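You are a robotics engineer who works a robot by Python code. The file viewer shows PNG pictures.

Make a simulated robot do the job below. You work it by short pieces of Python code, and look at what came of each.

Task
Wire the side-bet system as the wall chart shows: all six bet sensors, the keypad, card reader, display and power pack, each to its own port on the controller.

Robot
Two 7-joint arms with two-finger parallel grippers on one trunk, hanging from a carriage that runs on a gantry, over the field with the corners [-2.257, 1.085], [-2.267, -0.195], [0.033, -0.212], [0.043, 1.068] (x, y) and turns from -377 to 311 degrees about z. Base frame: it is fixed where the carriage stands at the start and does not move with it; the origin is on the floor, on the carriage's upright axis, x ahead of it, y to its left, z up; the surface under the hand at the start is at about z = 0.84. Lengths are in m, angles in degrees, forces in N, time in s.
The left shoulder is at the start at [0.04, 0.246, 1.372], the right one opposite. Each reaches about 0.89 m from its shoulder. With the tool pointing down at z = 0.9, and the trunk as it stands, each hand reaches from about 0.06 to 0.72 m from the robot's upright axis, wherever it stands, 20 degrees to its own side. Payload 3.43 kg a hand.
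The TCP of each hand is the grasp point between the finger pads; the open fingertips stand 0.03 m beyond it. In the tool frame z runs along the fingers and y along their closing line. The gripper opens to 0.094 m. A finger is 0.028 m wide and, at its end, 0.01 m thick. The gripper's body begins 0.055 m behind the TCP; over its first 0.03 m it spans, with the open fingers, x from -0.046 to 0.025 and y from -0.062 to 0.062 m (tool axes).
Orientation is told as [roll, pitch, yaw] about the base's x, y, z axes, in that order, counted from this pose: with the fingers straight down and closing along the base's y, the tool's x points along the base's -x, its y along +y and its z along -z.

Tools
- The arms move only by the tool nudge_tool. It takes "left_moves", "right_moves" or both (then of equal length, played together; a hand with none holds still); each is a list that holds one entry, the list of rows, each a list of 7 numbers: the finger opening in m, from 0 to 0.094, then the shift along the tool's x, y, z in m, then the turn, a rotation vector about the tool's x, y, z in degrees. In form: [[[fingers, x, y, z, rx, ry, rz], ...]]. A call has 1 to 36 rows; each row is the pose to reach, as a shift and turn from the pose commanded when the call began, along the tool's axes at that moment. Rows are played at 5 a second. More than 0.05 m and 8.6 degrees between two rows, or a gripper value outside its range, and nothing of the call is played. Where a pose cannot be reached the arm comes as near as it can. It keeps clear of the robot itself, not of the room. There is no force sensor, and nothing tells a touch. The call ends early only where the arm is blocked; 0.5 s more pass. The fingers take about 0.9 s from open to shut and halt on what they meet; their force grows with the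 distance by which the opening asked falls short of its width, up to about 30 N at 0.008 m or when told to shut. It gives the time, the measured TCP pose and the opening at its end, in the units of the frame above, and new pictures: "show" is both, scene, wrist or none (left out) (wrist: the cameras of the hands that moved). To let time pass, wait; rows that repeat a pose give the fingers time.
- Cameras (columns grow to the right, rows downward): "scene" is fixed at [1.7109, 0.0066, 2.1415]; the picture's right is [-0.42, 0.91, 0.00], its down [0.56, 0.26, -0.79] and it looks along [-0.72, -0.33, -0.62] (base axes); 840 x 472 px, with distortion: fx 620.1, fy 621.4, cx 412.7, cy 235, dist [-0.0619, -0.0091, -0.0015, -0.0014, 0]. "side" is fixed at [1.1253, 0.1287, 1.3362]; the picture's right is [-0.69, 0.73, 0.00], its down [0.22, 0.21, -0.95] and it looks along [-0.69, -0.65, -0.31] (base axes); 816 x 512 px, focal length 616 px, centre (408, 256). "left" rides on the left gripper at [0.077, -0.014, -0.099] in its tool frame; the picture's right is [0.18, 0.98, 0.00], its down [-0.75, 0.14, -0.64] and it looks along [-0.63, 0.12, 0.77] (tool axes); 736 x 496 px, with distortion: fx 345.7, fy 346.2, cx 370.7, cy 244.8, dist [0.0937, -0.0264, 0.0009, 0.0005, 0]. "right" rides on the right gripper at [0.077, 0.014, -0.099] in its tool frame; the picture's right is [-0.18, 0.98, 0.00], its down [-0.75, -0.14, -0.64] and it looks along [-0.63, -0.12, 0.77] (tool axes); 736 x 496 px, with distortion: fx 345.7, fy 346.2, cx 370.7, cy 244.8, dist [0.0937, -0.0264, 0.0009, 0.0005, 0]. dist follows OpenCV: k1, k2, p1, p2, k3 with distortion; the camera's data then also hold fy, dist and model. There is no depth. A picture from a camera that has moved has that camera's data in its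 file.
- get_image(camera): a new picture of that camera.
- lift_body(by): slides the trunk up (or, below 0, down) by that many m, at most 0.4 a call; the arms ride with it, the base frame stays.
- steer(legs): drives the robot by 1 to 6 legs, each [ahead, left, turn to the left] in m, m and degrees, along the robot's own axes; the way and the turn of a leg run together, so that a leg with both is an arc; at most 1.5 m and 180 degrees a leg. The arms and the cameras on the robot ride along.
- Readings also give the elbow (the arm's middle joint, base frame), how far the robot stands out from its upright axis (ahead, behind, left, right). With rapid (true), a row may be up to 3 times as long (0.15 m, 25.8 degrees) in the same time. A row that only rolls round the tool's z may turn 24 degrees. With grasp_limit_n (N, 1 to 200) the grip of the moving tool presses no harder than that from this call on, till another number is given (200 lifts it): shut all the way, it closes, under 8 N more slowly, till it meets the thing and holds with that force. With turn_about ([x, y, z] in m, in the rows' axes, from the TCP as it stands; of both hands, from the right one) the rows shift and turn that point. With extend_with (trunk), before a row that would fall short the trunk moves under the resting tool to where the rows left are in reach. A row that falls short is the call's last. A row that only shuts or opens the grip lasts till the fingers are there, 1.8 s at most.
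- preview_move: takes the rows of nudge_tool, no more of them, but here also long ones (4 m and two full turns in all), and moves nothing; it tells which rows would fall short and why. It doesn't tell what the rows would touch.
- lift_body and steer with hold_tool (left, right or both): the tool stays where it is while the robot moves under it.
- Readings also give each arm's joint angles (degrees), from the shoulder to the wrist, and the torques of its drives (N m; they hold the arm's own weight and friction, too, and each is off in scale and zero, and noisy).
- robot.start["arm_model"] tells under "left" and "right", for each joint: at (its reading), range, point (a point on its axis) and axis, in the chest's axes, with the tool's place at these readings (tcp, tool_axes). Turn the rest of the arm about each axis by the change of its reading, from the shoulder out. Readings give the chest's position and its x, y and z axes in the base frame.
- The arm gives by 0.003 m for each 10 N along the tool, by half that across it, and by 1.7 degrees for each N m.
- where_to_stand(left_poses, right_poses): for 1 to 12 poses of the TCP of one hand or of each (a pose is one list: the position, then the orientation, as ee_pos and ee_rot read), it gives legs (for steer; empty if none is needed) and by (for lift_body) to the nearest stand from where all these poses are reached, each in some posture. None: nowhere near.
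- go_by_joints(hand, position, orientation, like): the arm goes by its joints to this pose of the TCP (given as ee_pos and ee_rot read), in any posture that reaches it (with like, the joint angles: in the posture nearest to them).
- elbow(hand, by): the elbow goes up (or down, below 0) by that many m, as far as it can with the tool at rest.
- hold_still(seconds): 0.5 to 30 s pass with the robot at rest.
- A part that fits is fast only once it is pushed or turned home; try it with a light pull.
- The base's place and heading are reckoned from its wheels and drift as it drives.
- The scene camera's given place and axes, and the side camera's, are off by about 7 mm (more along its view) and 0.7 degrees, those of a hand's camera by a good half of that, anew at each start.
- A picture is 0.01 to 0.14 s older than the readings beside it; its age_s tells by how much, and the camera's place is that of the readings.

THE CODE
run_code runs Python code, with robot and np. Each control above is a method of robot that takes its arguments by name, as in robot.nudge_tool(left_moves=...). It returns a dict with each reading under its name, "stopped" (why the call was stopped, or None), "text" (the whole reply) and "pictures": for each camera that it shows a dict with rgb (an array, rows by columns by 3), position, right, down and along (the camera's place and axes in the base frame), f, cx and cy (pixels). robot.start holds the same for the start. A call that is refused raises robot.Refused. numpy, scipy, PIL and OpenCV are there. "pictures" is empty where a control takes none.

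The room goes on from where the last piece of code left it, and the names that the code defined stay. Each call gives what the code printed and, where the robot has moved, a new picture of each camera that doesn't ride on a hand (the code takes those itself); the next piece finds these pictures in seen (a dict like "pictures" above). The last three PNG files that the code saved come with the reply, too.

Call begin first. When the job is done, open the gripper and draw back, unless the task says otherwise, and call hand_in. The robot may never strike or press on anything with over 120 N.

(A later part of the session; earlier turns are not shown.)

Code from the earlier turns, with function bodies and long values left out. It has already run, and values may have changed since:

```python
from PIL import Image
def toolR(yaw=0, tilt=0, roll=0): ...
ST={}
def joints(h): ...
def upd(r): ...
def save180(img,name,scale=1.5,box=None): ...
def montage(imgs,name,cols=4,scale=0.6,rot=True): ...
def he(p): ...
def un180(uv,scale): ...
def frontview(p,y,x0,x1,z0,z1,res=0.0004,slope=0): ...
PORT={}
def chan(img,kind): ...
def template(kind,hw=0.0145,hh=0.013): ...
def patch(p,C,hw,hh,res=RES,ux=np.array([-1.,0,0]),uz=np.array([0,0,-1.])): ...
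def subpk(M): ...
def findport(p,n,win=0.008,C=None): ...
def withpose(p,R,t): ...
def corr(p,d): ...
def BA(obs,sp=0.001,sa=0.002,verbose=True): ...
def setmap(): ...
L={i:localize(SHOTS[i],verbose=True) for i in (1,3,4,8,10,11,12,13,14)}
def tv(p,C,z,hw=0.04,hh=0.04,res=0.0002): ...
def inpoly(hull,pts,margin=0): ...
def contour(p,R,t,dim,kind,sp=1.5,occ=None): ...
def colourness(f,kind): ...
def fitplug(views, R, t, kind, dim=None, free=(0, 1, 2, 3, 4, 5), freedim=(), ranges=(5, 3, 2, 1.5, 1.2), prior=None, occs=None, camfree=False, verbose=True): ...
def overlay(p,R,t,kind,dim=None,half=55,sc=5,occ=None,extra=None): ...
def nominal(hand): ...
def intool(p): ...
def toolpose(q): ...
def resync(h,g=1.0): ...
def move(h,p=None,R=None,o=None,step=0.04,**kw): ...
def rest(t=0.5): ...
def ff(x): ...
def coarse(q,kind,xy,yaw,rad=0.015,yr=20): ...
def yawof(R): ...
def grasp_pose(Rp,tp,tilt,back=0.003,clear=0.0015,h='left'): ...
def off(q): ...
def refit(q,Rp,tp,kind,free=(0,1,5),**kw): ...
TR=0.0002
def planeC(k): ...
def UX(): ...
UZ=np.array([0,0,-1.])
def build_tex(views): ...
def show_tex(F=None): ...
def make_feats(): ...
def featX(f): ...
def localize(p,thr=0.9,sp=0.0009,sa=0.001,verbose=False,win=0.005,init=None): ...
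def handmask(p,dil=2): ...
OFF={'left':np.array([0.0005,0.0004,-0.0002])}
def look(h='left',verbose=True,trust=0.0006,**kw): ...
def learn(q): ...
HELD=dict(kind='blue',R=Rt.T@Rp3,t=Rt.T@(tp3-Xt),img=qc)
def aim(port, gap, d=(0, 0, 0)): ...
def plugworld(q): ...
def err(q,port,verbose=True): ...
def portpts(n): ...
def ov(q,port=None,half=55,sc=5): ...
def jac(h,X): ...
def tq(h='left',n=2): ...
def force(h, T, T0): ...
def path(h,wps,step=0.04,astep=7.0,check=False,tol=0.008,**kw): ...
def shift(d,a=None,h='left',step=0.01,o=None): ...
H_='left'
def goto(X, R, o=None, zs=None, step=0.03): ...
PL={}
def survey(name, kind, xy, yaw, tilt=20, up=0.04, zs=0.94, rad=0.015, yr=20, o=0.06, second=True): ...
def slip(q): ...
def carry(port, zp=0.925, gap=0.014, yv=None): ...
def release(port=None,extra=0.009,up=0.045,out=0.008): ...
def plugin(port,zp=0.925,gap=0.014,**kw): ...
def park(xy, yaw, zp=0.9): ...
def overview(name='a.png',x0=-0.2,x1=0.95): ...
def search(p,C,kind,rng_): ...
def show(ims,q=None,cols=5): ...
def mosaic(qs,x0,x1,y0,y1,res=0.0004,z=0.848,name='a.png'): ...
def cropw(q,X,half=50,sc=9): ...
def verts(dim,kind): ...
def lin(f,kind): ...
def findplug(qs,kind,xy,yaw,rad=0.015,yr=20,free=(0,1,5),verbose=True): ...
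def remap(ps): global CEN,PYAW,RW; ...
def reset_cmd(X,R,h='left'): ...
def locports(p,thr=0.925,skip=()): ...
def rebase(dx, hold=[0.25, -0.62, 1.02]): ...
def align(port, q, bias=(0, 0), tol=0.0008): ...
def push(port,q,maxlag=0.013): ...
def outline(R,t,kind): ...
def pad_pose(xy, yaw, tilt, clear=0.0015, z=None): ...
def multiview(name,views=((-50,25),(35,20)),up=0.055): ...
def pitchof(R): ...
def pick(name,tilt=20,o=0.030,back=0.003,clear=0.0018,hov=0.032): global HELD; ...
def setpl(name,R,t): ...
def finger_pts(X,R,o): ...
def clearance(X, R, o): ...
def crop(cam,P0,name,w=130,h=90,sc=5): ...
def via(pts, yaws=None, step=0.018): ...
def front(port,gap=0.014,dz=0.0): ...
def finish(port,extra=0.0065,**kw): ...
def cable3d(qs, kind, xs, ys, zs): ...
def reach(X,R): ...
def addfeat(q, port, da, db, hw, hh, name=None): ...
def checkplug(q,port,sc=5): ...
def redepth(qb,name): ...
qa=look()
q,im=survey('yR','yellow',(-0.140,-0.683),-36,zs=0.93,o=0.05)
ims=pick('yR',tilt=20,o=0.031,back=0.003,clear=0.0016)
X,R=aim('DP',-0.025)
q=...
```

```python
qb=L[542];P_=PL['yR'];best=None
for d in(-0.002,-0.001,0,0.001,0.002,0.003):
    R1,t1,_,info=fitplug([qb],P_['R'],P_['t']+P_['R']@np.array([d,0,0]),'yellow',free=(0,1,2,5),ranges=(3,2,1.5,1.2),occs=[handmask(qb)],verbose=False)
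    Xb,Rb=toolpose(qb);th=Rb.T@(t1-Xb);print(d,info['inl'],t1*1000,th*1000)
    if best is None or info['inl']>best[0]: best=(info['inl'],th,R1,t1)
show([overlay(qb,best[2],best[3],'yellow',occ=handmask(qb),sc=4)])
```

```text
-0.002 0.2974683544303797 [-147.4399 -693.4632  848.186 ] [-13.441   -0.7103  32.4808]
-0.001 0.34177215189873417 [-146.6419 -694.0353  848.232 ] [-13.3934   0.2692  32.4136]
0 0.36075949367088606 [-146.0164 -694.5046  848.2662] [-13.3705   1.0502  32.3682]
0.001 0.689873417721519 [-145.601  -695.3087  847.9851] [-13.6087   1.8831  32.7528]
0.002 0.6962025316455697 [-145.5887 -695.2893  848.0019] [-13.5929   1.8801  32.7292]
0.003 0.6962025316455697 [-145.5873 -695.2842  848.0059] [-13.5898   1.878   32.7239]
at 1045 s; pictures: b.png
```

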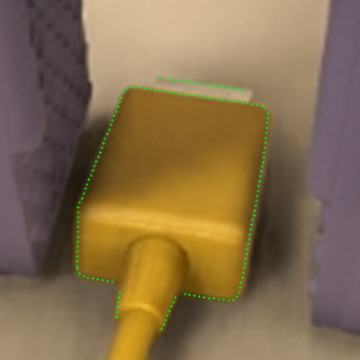

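```python
HELD['t']=HELD['t']+np.array([-0.00017,0,0.00028])
home,q,ims=finish('DP',extra=0.012,up=0.028,out=0.025);show(ims,q)
```

```text
look 545 nf 10 vis-cmd [ 0.03  0.46 -0.63] deg [-0.01  0.15 -0.  ] meas-cmd [1.  0.2 0.1]
  tip-port mm (side,out,up) [-0.17 13.73  0.74] deg [-0.01  0.15 -0.  ]
look 546 nf 7 vis-cmd [ 0.17  0.1  -1.48] deg [0.07 0.12 0.05] meas-cmd [ 0.6  0.6 -1.1]
  tip-port mm (side,out,up) [ 0.11  6.68 -0.89] deg [0.07 0.12 0.05]
look 547 nf 3 vis-cmd [-0.09 -1.11 -1.03] deg [0.02 0.07 0.1 ] meas-cmd [ 0.8 -1.2 -1.1]
  tip-port mm (side,out,up) [-0.16  2.11  0.01] deg [0.02 0.07 0.1 ]
  push nf 3 tip [ 0.35 -1.42  0.06] deg [0.1 0.1 0. ] lag 1.5 F [ 0.3 -1.9 -1.1] slip [0.09 0.07 0.89]
  push nf 3 tip [-0.14 -3.72 -0.28] deg [ 0.4  0.2 -0.1] lag 3.1 F [ 1.9 -4.9 -2.1] slip [0.17 0.02 0.86]
  push nf 3 tip [ 0.11 -4.39  0.08] deg [ 0.6  0.2 -0.3] lag 6.3 F [ 2.8 -7.5 -2. ] slip [0.31 0.26 0.81]
  push nf 4 tip [ 0.03 -8.98  0.01] deg [ 0.5  0.1 -0.2] lag 5.8 F [ 2.8 -9.2 -4. ] slip [0.35 0.28 0.81]
  push nf 4 tip [-0.03 -9.2  -0.39] deg [ 1.   0.1 -0.2] lag 9.4 F [  4.3 -16.7  -6.3] slip [0.31 0.19 0.82]
look 553 nf 4 vis-cmd [ 0.44 -0.49 -0.79] deg [ 0.02  0.18 -0.03] meas-cmd [-0.1 -2.  -1.7]
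  tip-port mm (side,out,up) [ 0.25 -8.32  0.25] deg [ 0.02  0.18 -0.03]
  HOME DP
at 1059 s; pictures: scene, side, b.png, a.png
```

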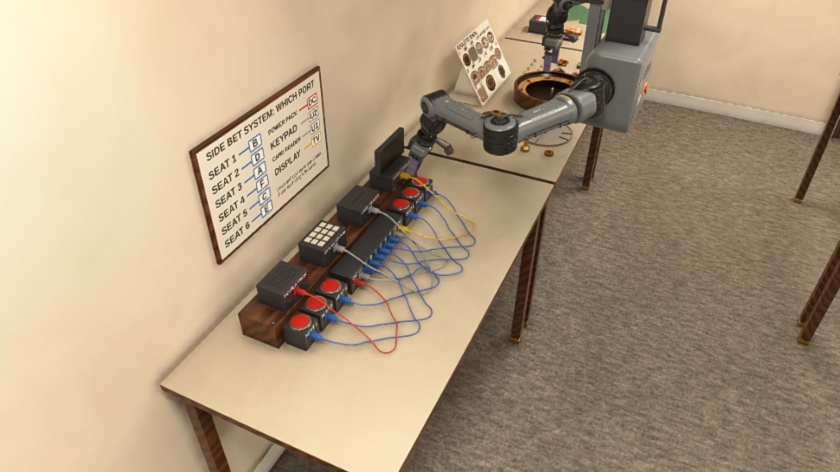

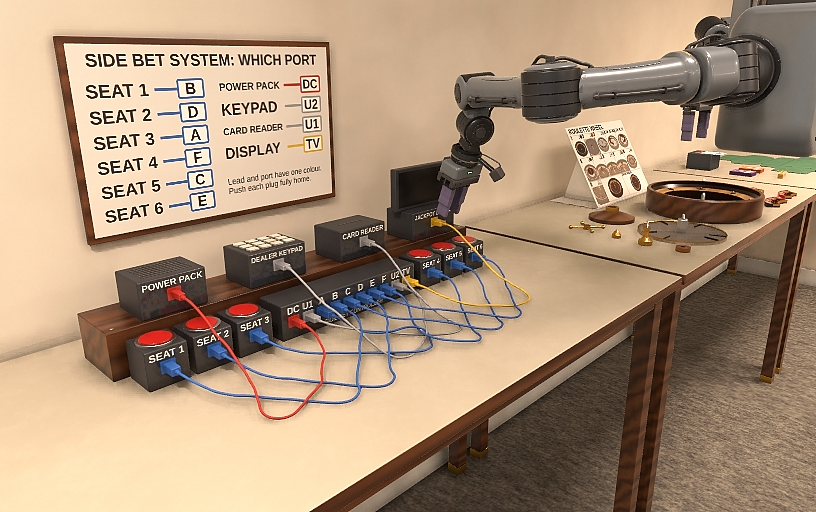

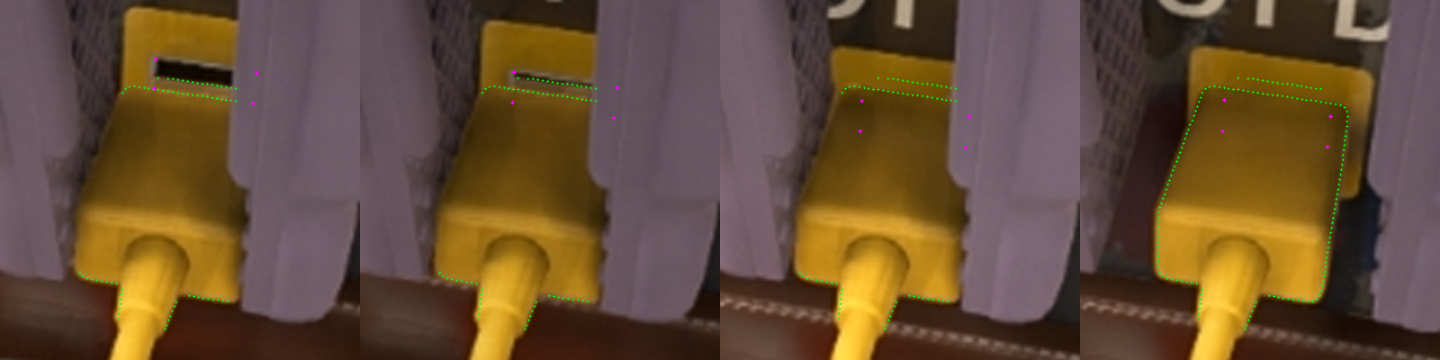

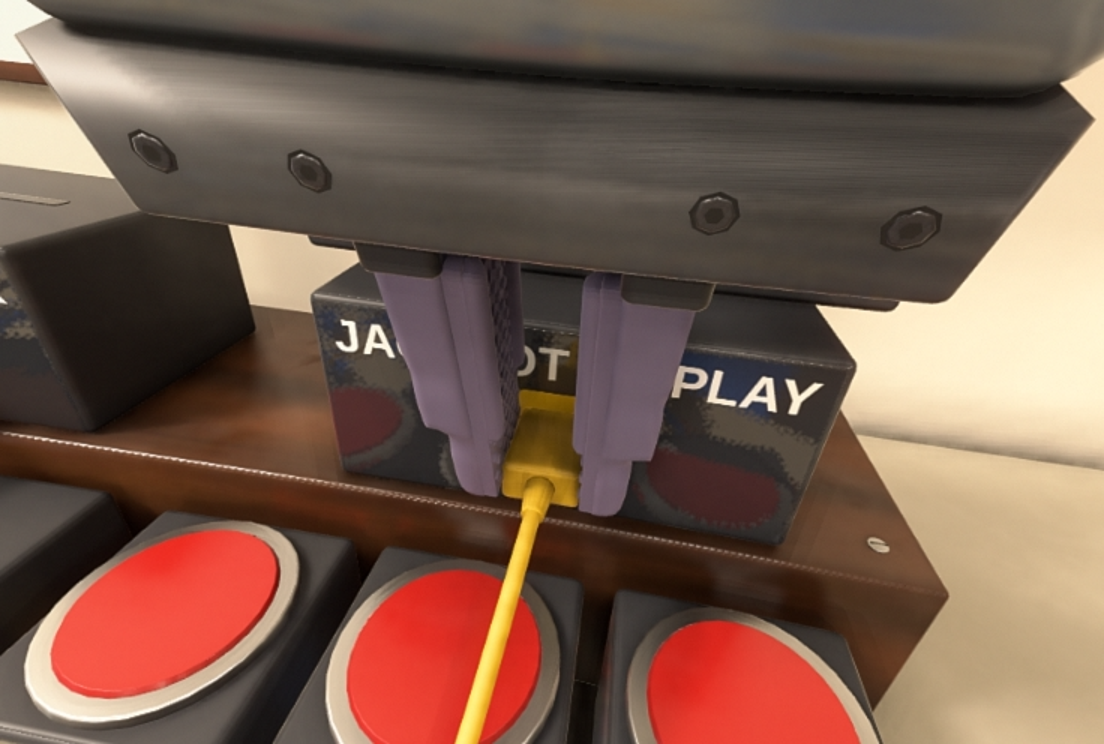

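```python
ims=[]
goto([0.04,-0.735,1.03],toolR(-35,28),0.094);q=look();ims+=[checkplug(q,'DP')]
goto([0.02,-0.66,0.99],toolR(-40,18),0.094,zs=1.02);q=look();ims+=[checkplug(q,'S6'),checkplug(q,'S5')]
goto([0.15,-0.66,0.99],toolR(-35,18),0.094);q=look();ims+=[checkplug(q,'S4'),checkplug(q,'TV')]
goto([0.21,-0.66,0.995],toolR(30,20),0.094);q=look();ims+=[checkplug(q,'U2'),checkplug(q,'F')];save180(q,'c.png',1.5)
goto([0.22,-0.725,1.03],toolR(30,28),0.094,zs=1.03);q=look();ims+=[checkplug(q,'CR')]
goto([0.33,-0.655,0.995],toolR(15,20),0.094,zs=1.02);q=look()
for n in('E','D','C','B','A'): ims+=[checkplug(q,n)]
show(ims,q,5)
```

```text
look 555 nf 15 vis-cmd [-2.17 -0.15 -0.75] deg [ 0.22 -0.14 -0.03] meas-cmd [ 0.8  0.7 -1.8]
   DP out by 0.42 mm inl 0.38 n 90 nf 15
look 556 nf 12 vis-cmd [-2.08 -0.72 -1.5 ] deg [0.14 0.11 0.16] meas-cmd [-1.  -1.5 -0.8]
   S6 out by 0.14 mm inl 0.55 n 97 nf 12
   S5 out by 0.20 mm inl 0.43 n 116 nf 12
look 557 nf 14 vis-cmd [-3.21  0.67 -2.26] deg [-0.11  0.18 -0.03] meas-cmd [-0.8  0.3 -3. ]
   S4 out by 0.28 mm inl 0.58 n 101 nf 14
   TV out by 0.40 mm inl 0.37 n 129 nf 14
look 558 nf 12 vis-cmd [2.21 0.45 1.1 ] deg [-0.04 -0.09  0.01] meas-cmd [ 0.8 -1.   1.6]
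   U2 out by 0.94 mm inl 0.38 n 94 nf 12
   F out by 0.54 mm inl 0.22 n 98 nf 12
look 559 nf 14 vis-cmd [2.25 0.56 0.23] deg [ 0.04  0.06 -0.08] meas-cmd [ 2.1 -0.4  0.3]
   CR out by 0.88 mm inl 0.30 n 84 nf 14
look 560 nf 9 vis-cmd [-0.01  1.06 -0.66] deg [ 0.06 -0.05  0.04] meas-cmd [-0.5  0.6 -1. ]
   E out by 0.34 mm inl 0.08 n 104 nf 9
   D out by 0.40 mm inl 0.23 n 97 nf 9
   C out by 0.51 mm inl 0.27 n 95 nf 9
   B out by 0.38 mm inl 0.17 n 92 nf 9
   A out by 0.50 mm inl 0.55 n 93 nf 9
at 1072 s; pictures: scene, side, c.png, b.png, a.png
```

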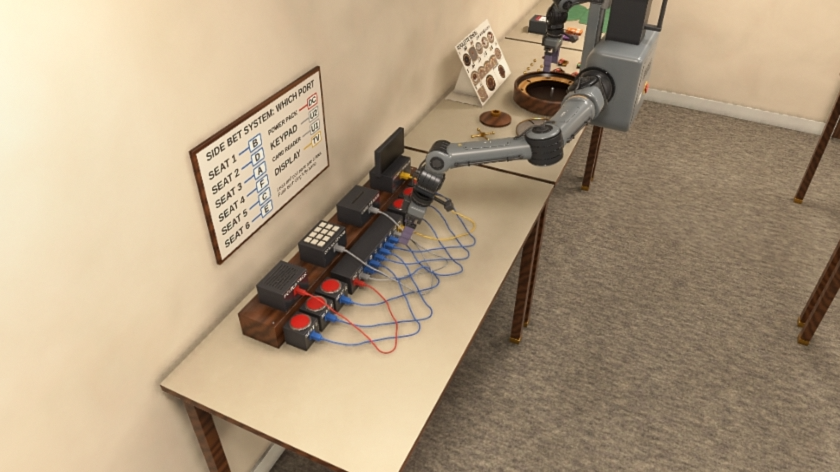

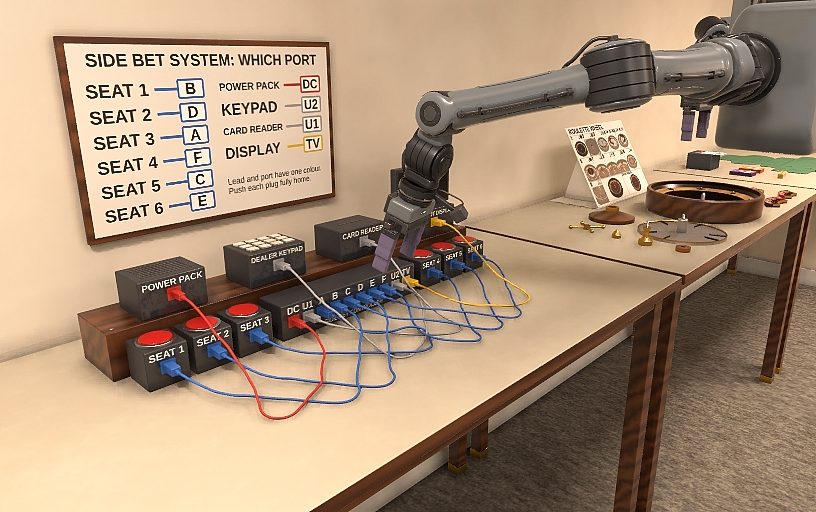

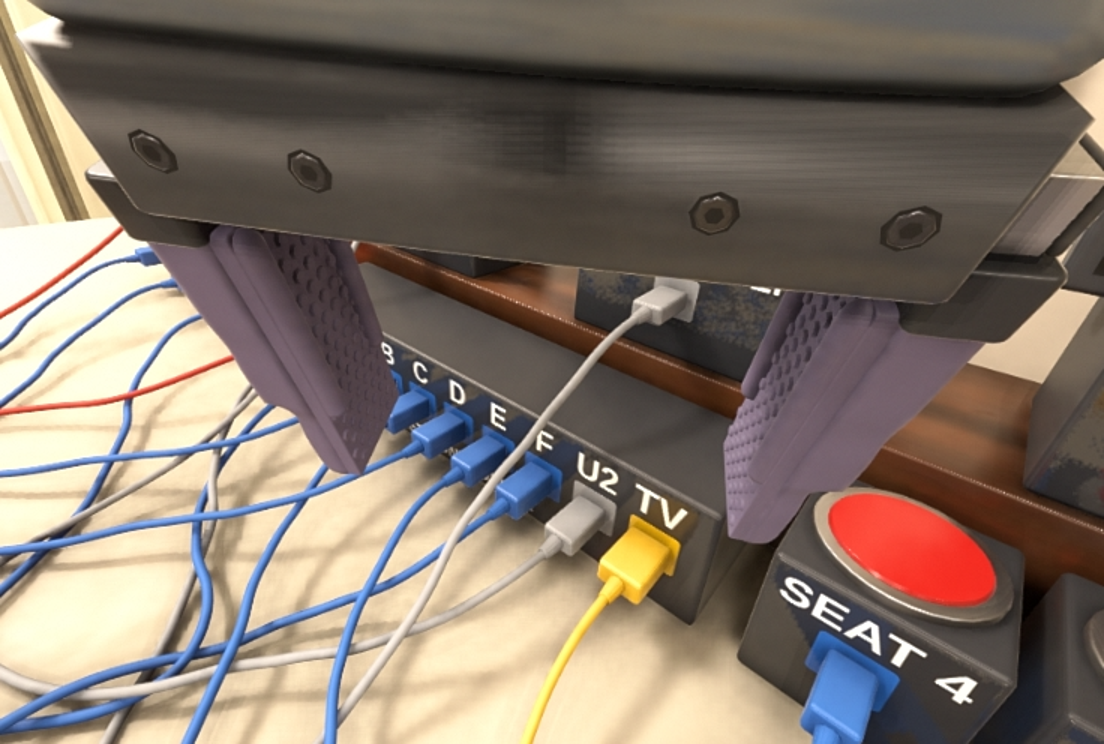

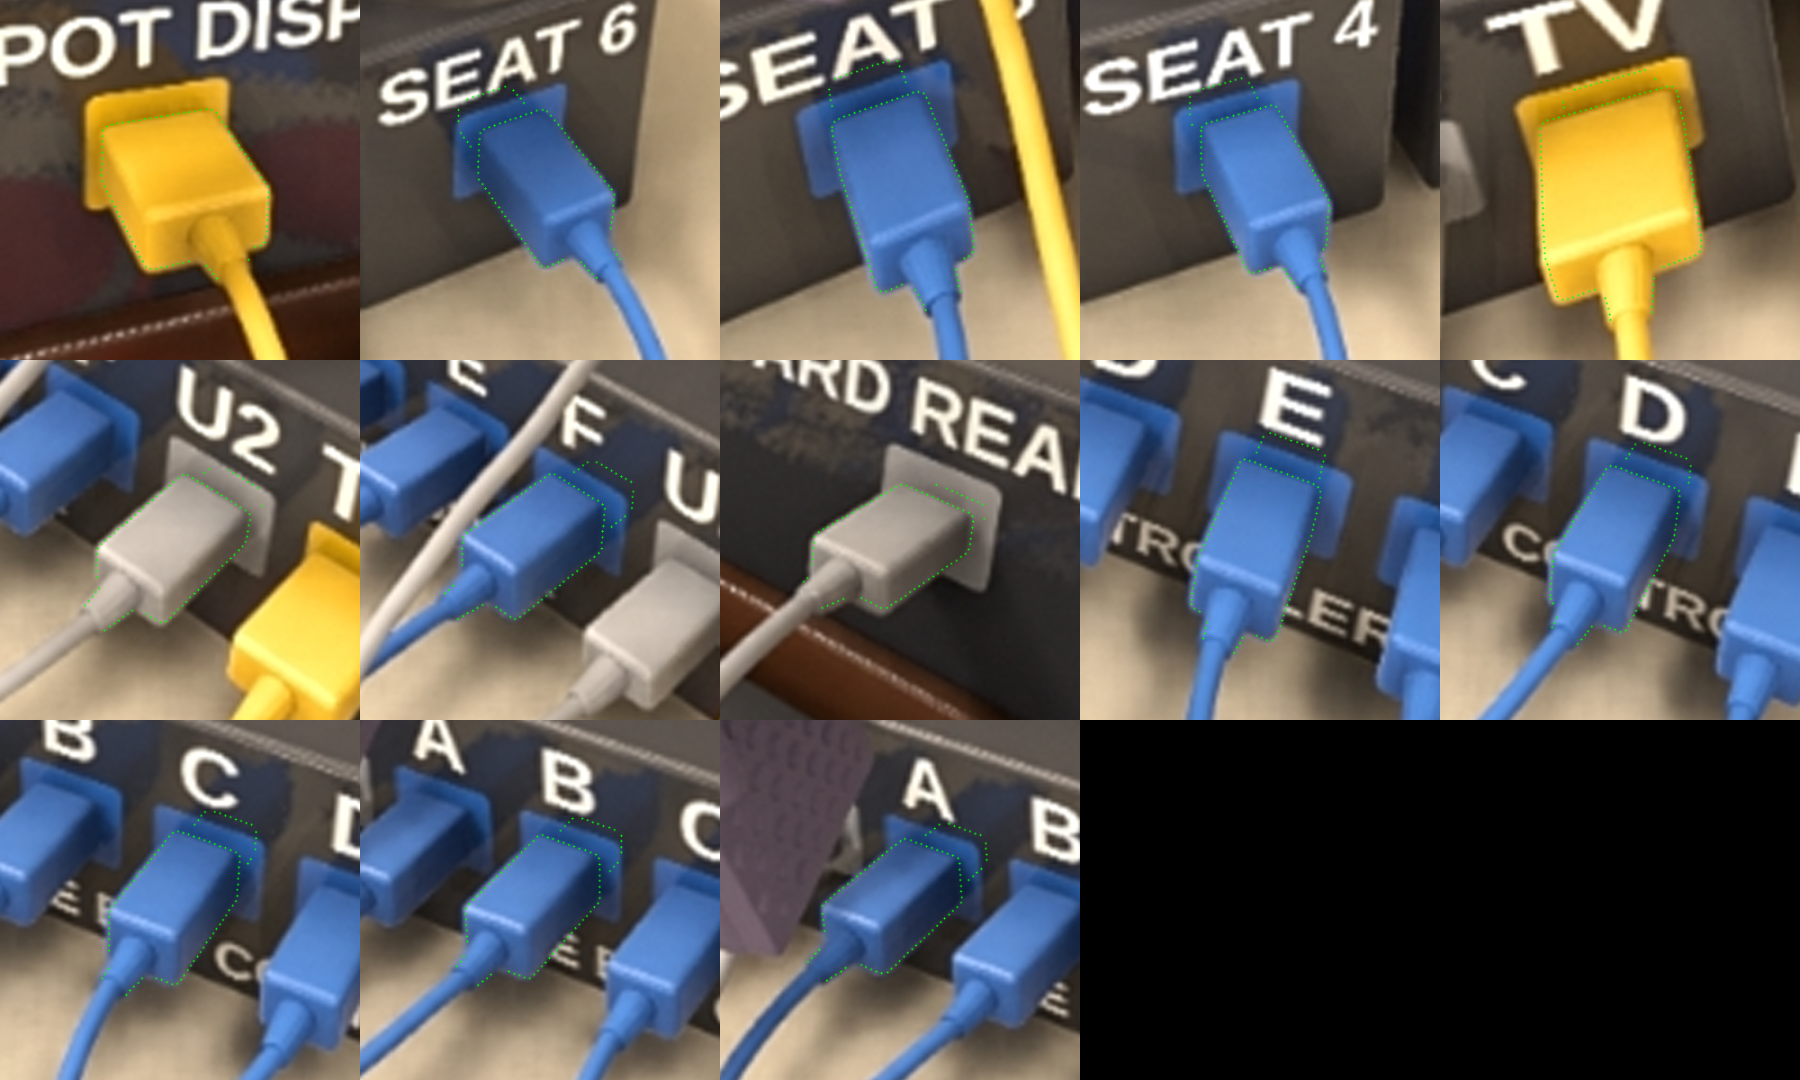

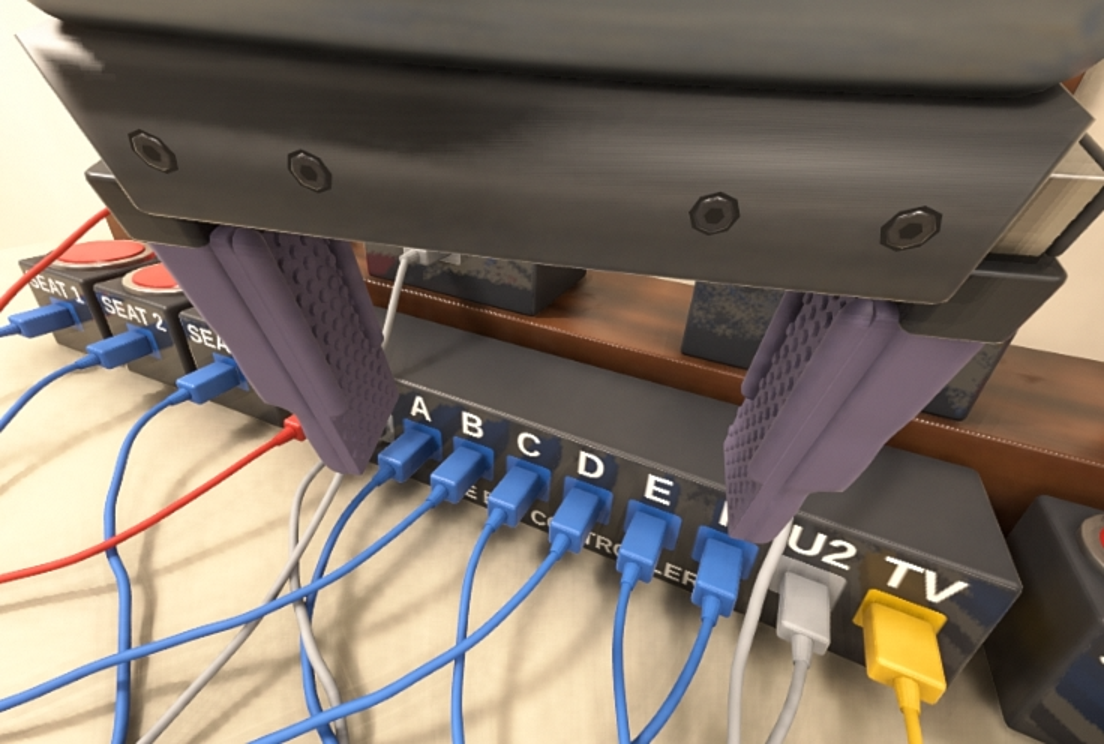

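```python
qs=[]
goto([0.33,-0.55,0.99],toolR(0,5),0.094);qs.append(look());save180(qs[-1],'b.png',1.7)
goto([0.33,-0.48,0.99],toolR(0,5),0.094);qs.append(look());save180(qs[-1],'a.png',1.7)
X,R=np.array([0.16,-0.47,1.08]),toolR(0,0);print(reach(X,R))
if reach(X,R)==0: goto(X,R,0.094)
upd(robot.hold_still(seconds=3))
crop('side',[0.42,-0.62,0.89],'c.png',w=250,h=125,sc=3.2);print(ST['text'][:420])
```

```text
look 561 nf 0 vis-cmd [ 0.18 -0.18 -0.49] deg [-0.27 -0.08  0.09] meas-cmd [-0.5 -2.5  0.4]
look 562 nf 0 vis-cmd [-0.27  0.31 -0.15] deg [-0.31  0.05  0.19] meas-cmd [-0.6  0.5  1.1]
0
clock: 1080.4
left_ee_pos: [0.1599, -0.4715, 1.0841]
left_ee_rot: [0.2, -0.1, -89.9]
left_opening: 0.0936
left_joint angles: [38.5, 118.9, -49.7, 128.8, -70.2, 12.6, 113.4]
left_joint torques: [1.6, 10.17, 9.01, -0.87, 0.0, 0.08, 0.14]
left_elbow: [0.2033, -0.201, 1.4373]
right_ee_pos: [-0.781, -0.5259, 1.1377]
right_ee_rot: [0.0, 0.0, -92.9]
right_opening: 0.0938
right_joint angles: [-8.3, 113.6, 12.5, 128.6, -77.5,
at 1080 s; pictures: scene, side, b.png, a.png, c.png
```

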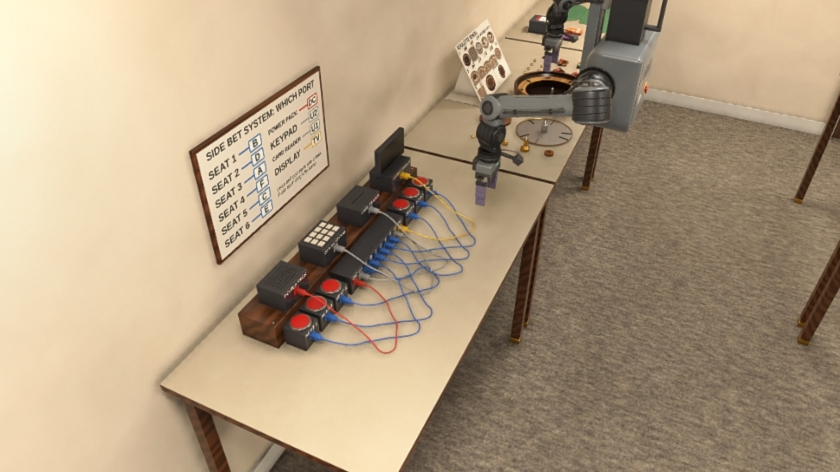

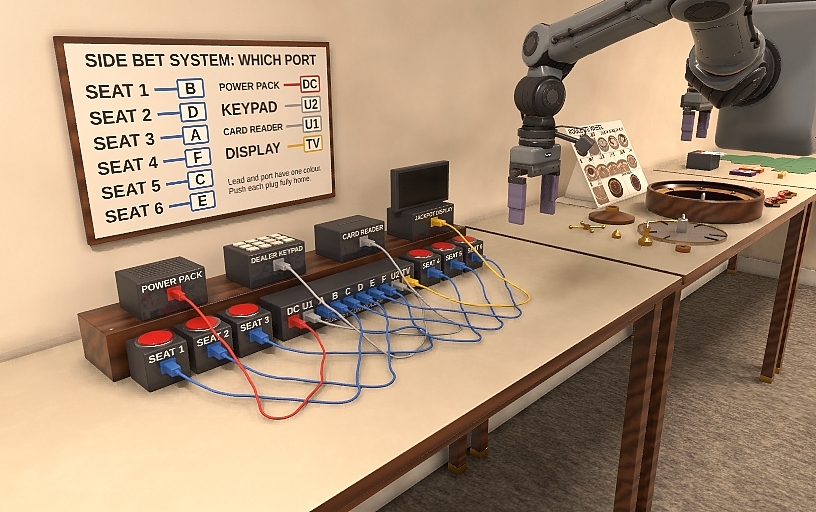

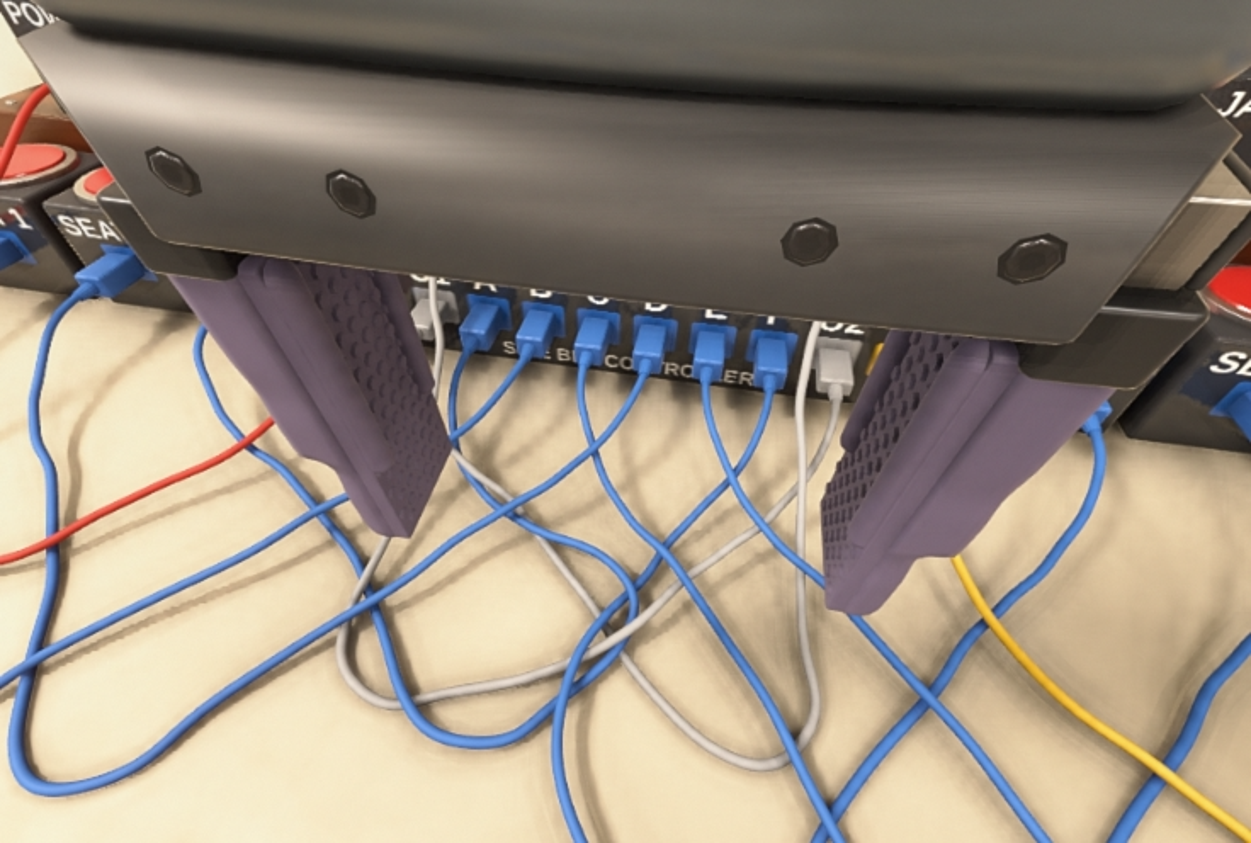

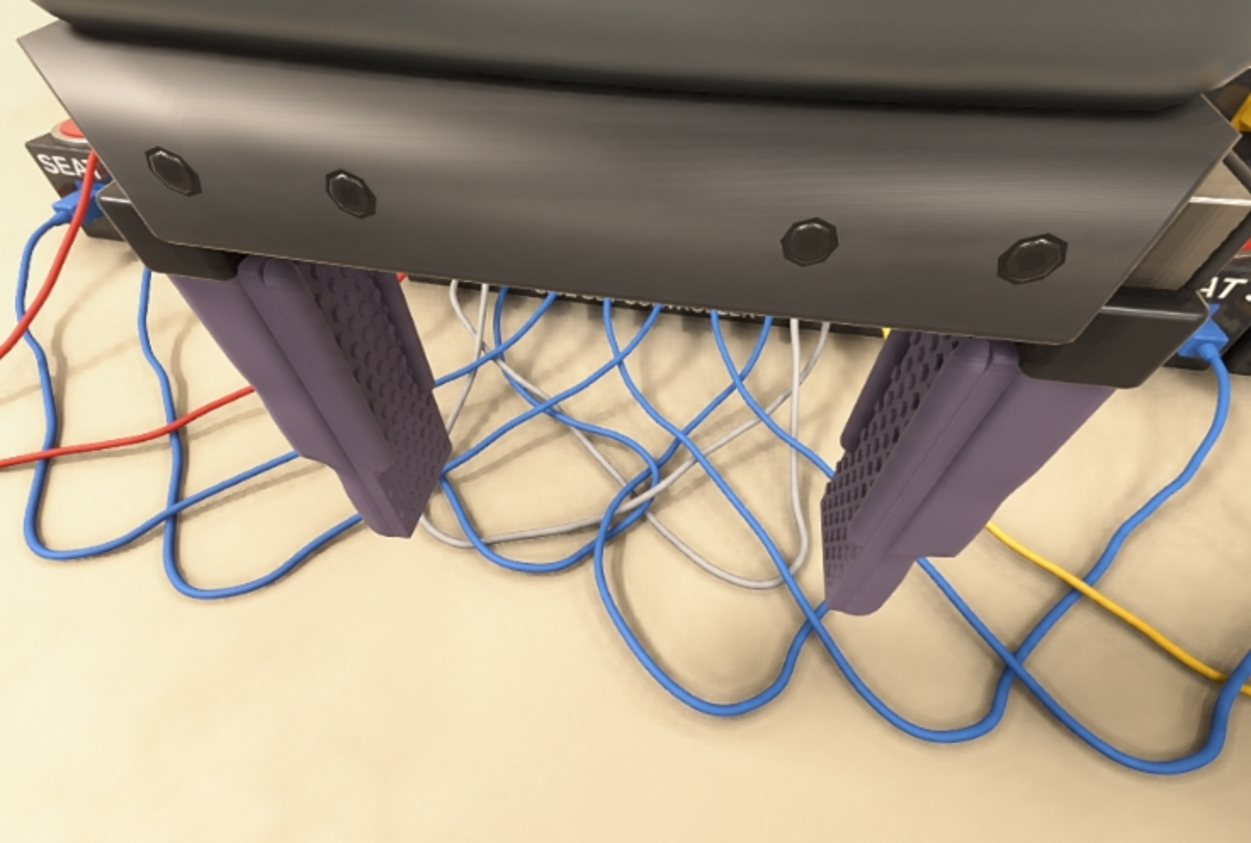

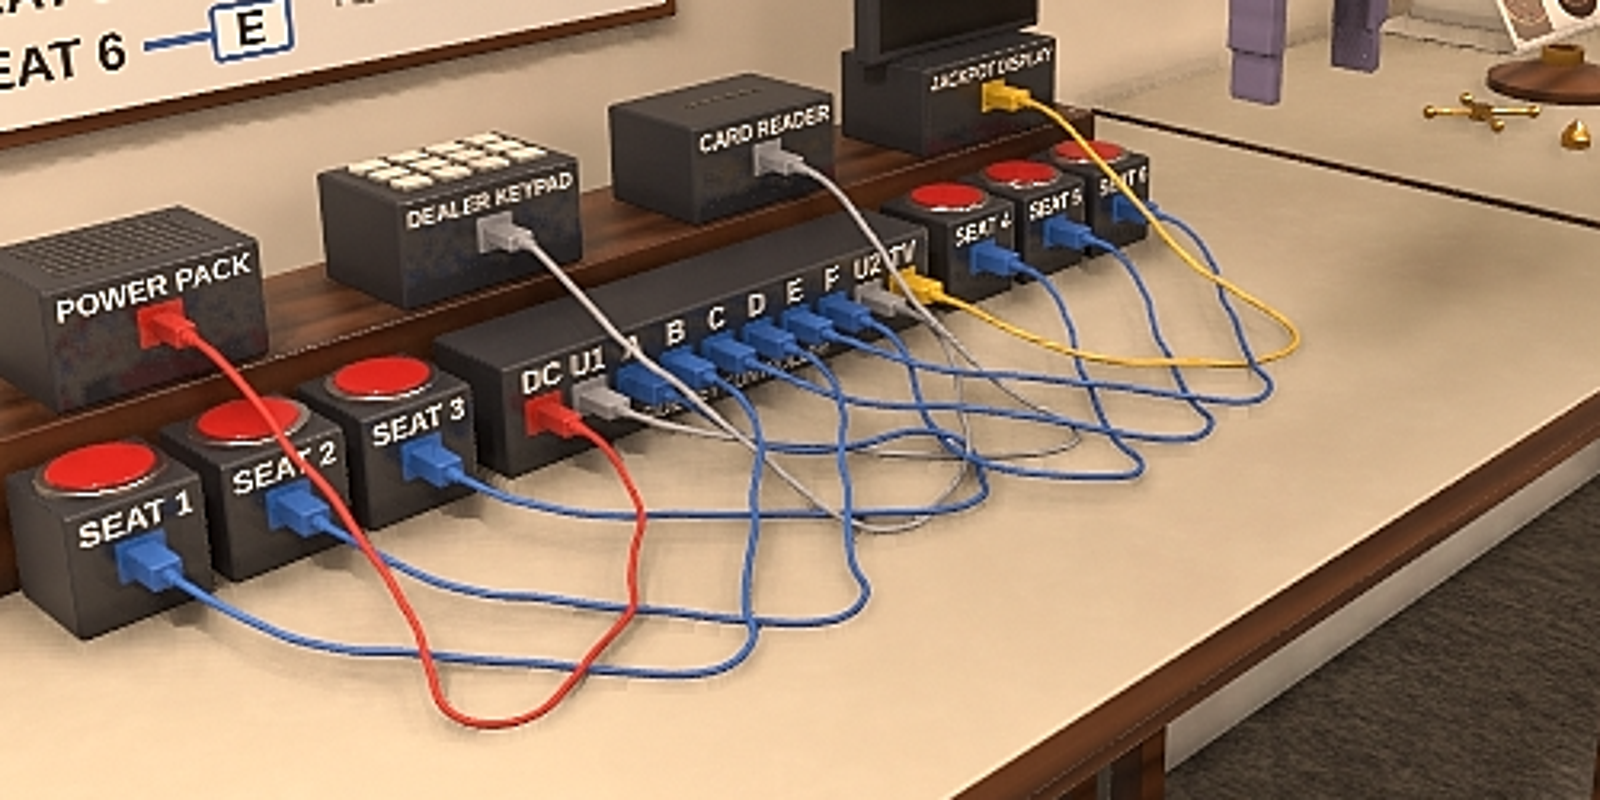

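Request:
hand_in()

```text
Handed in.
```

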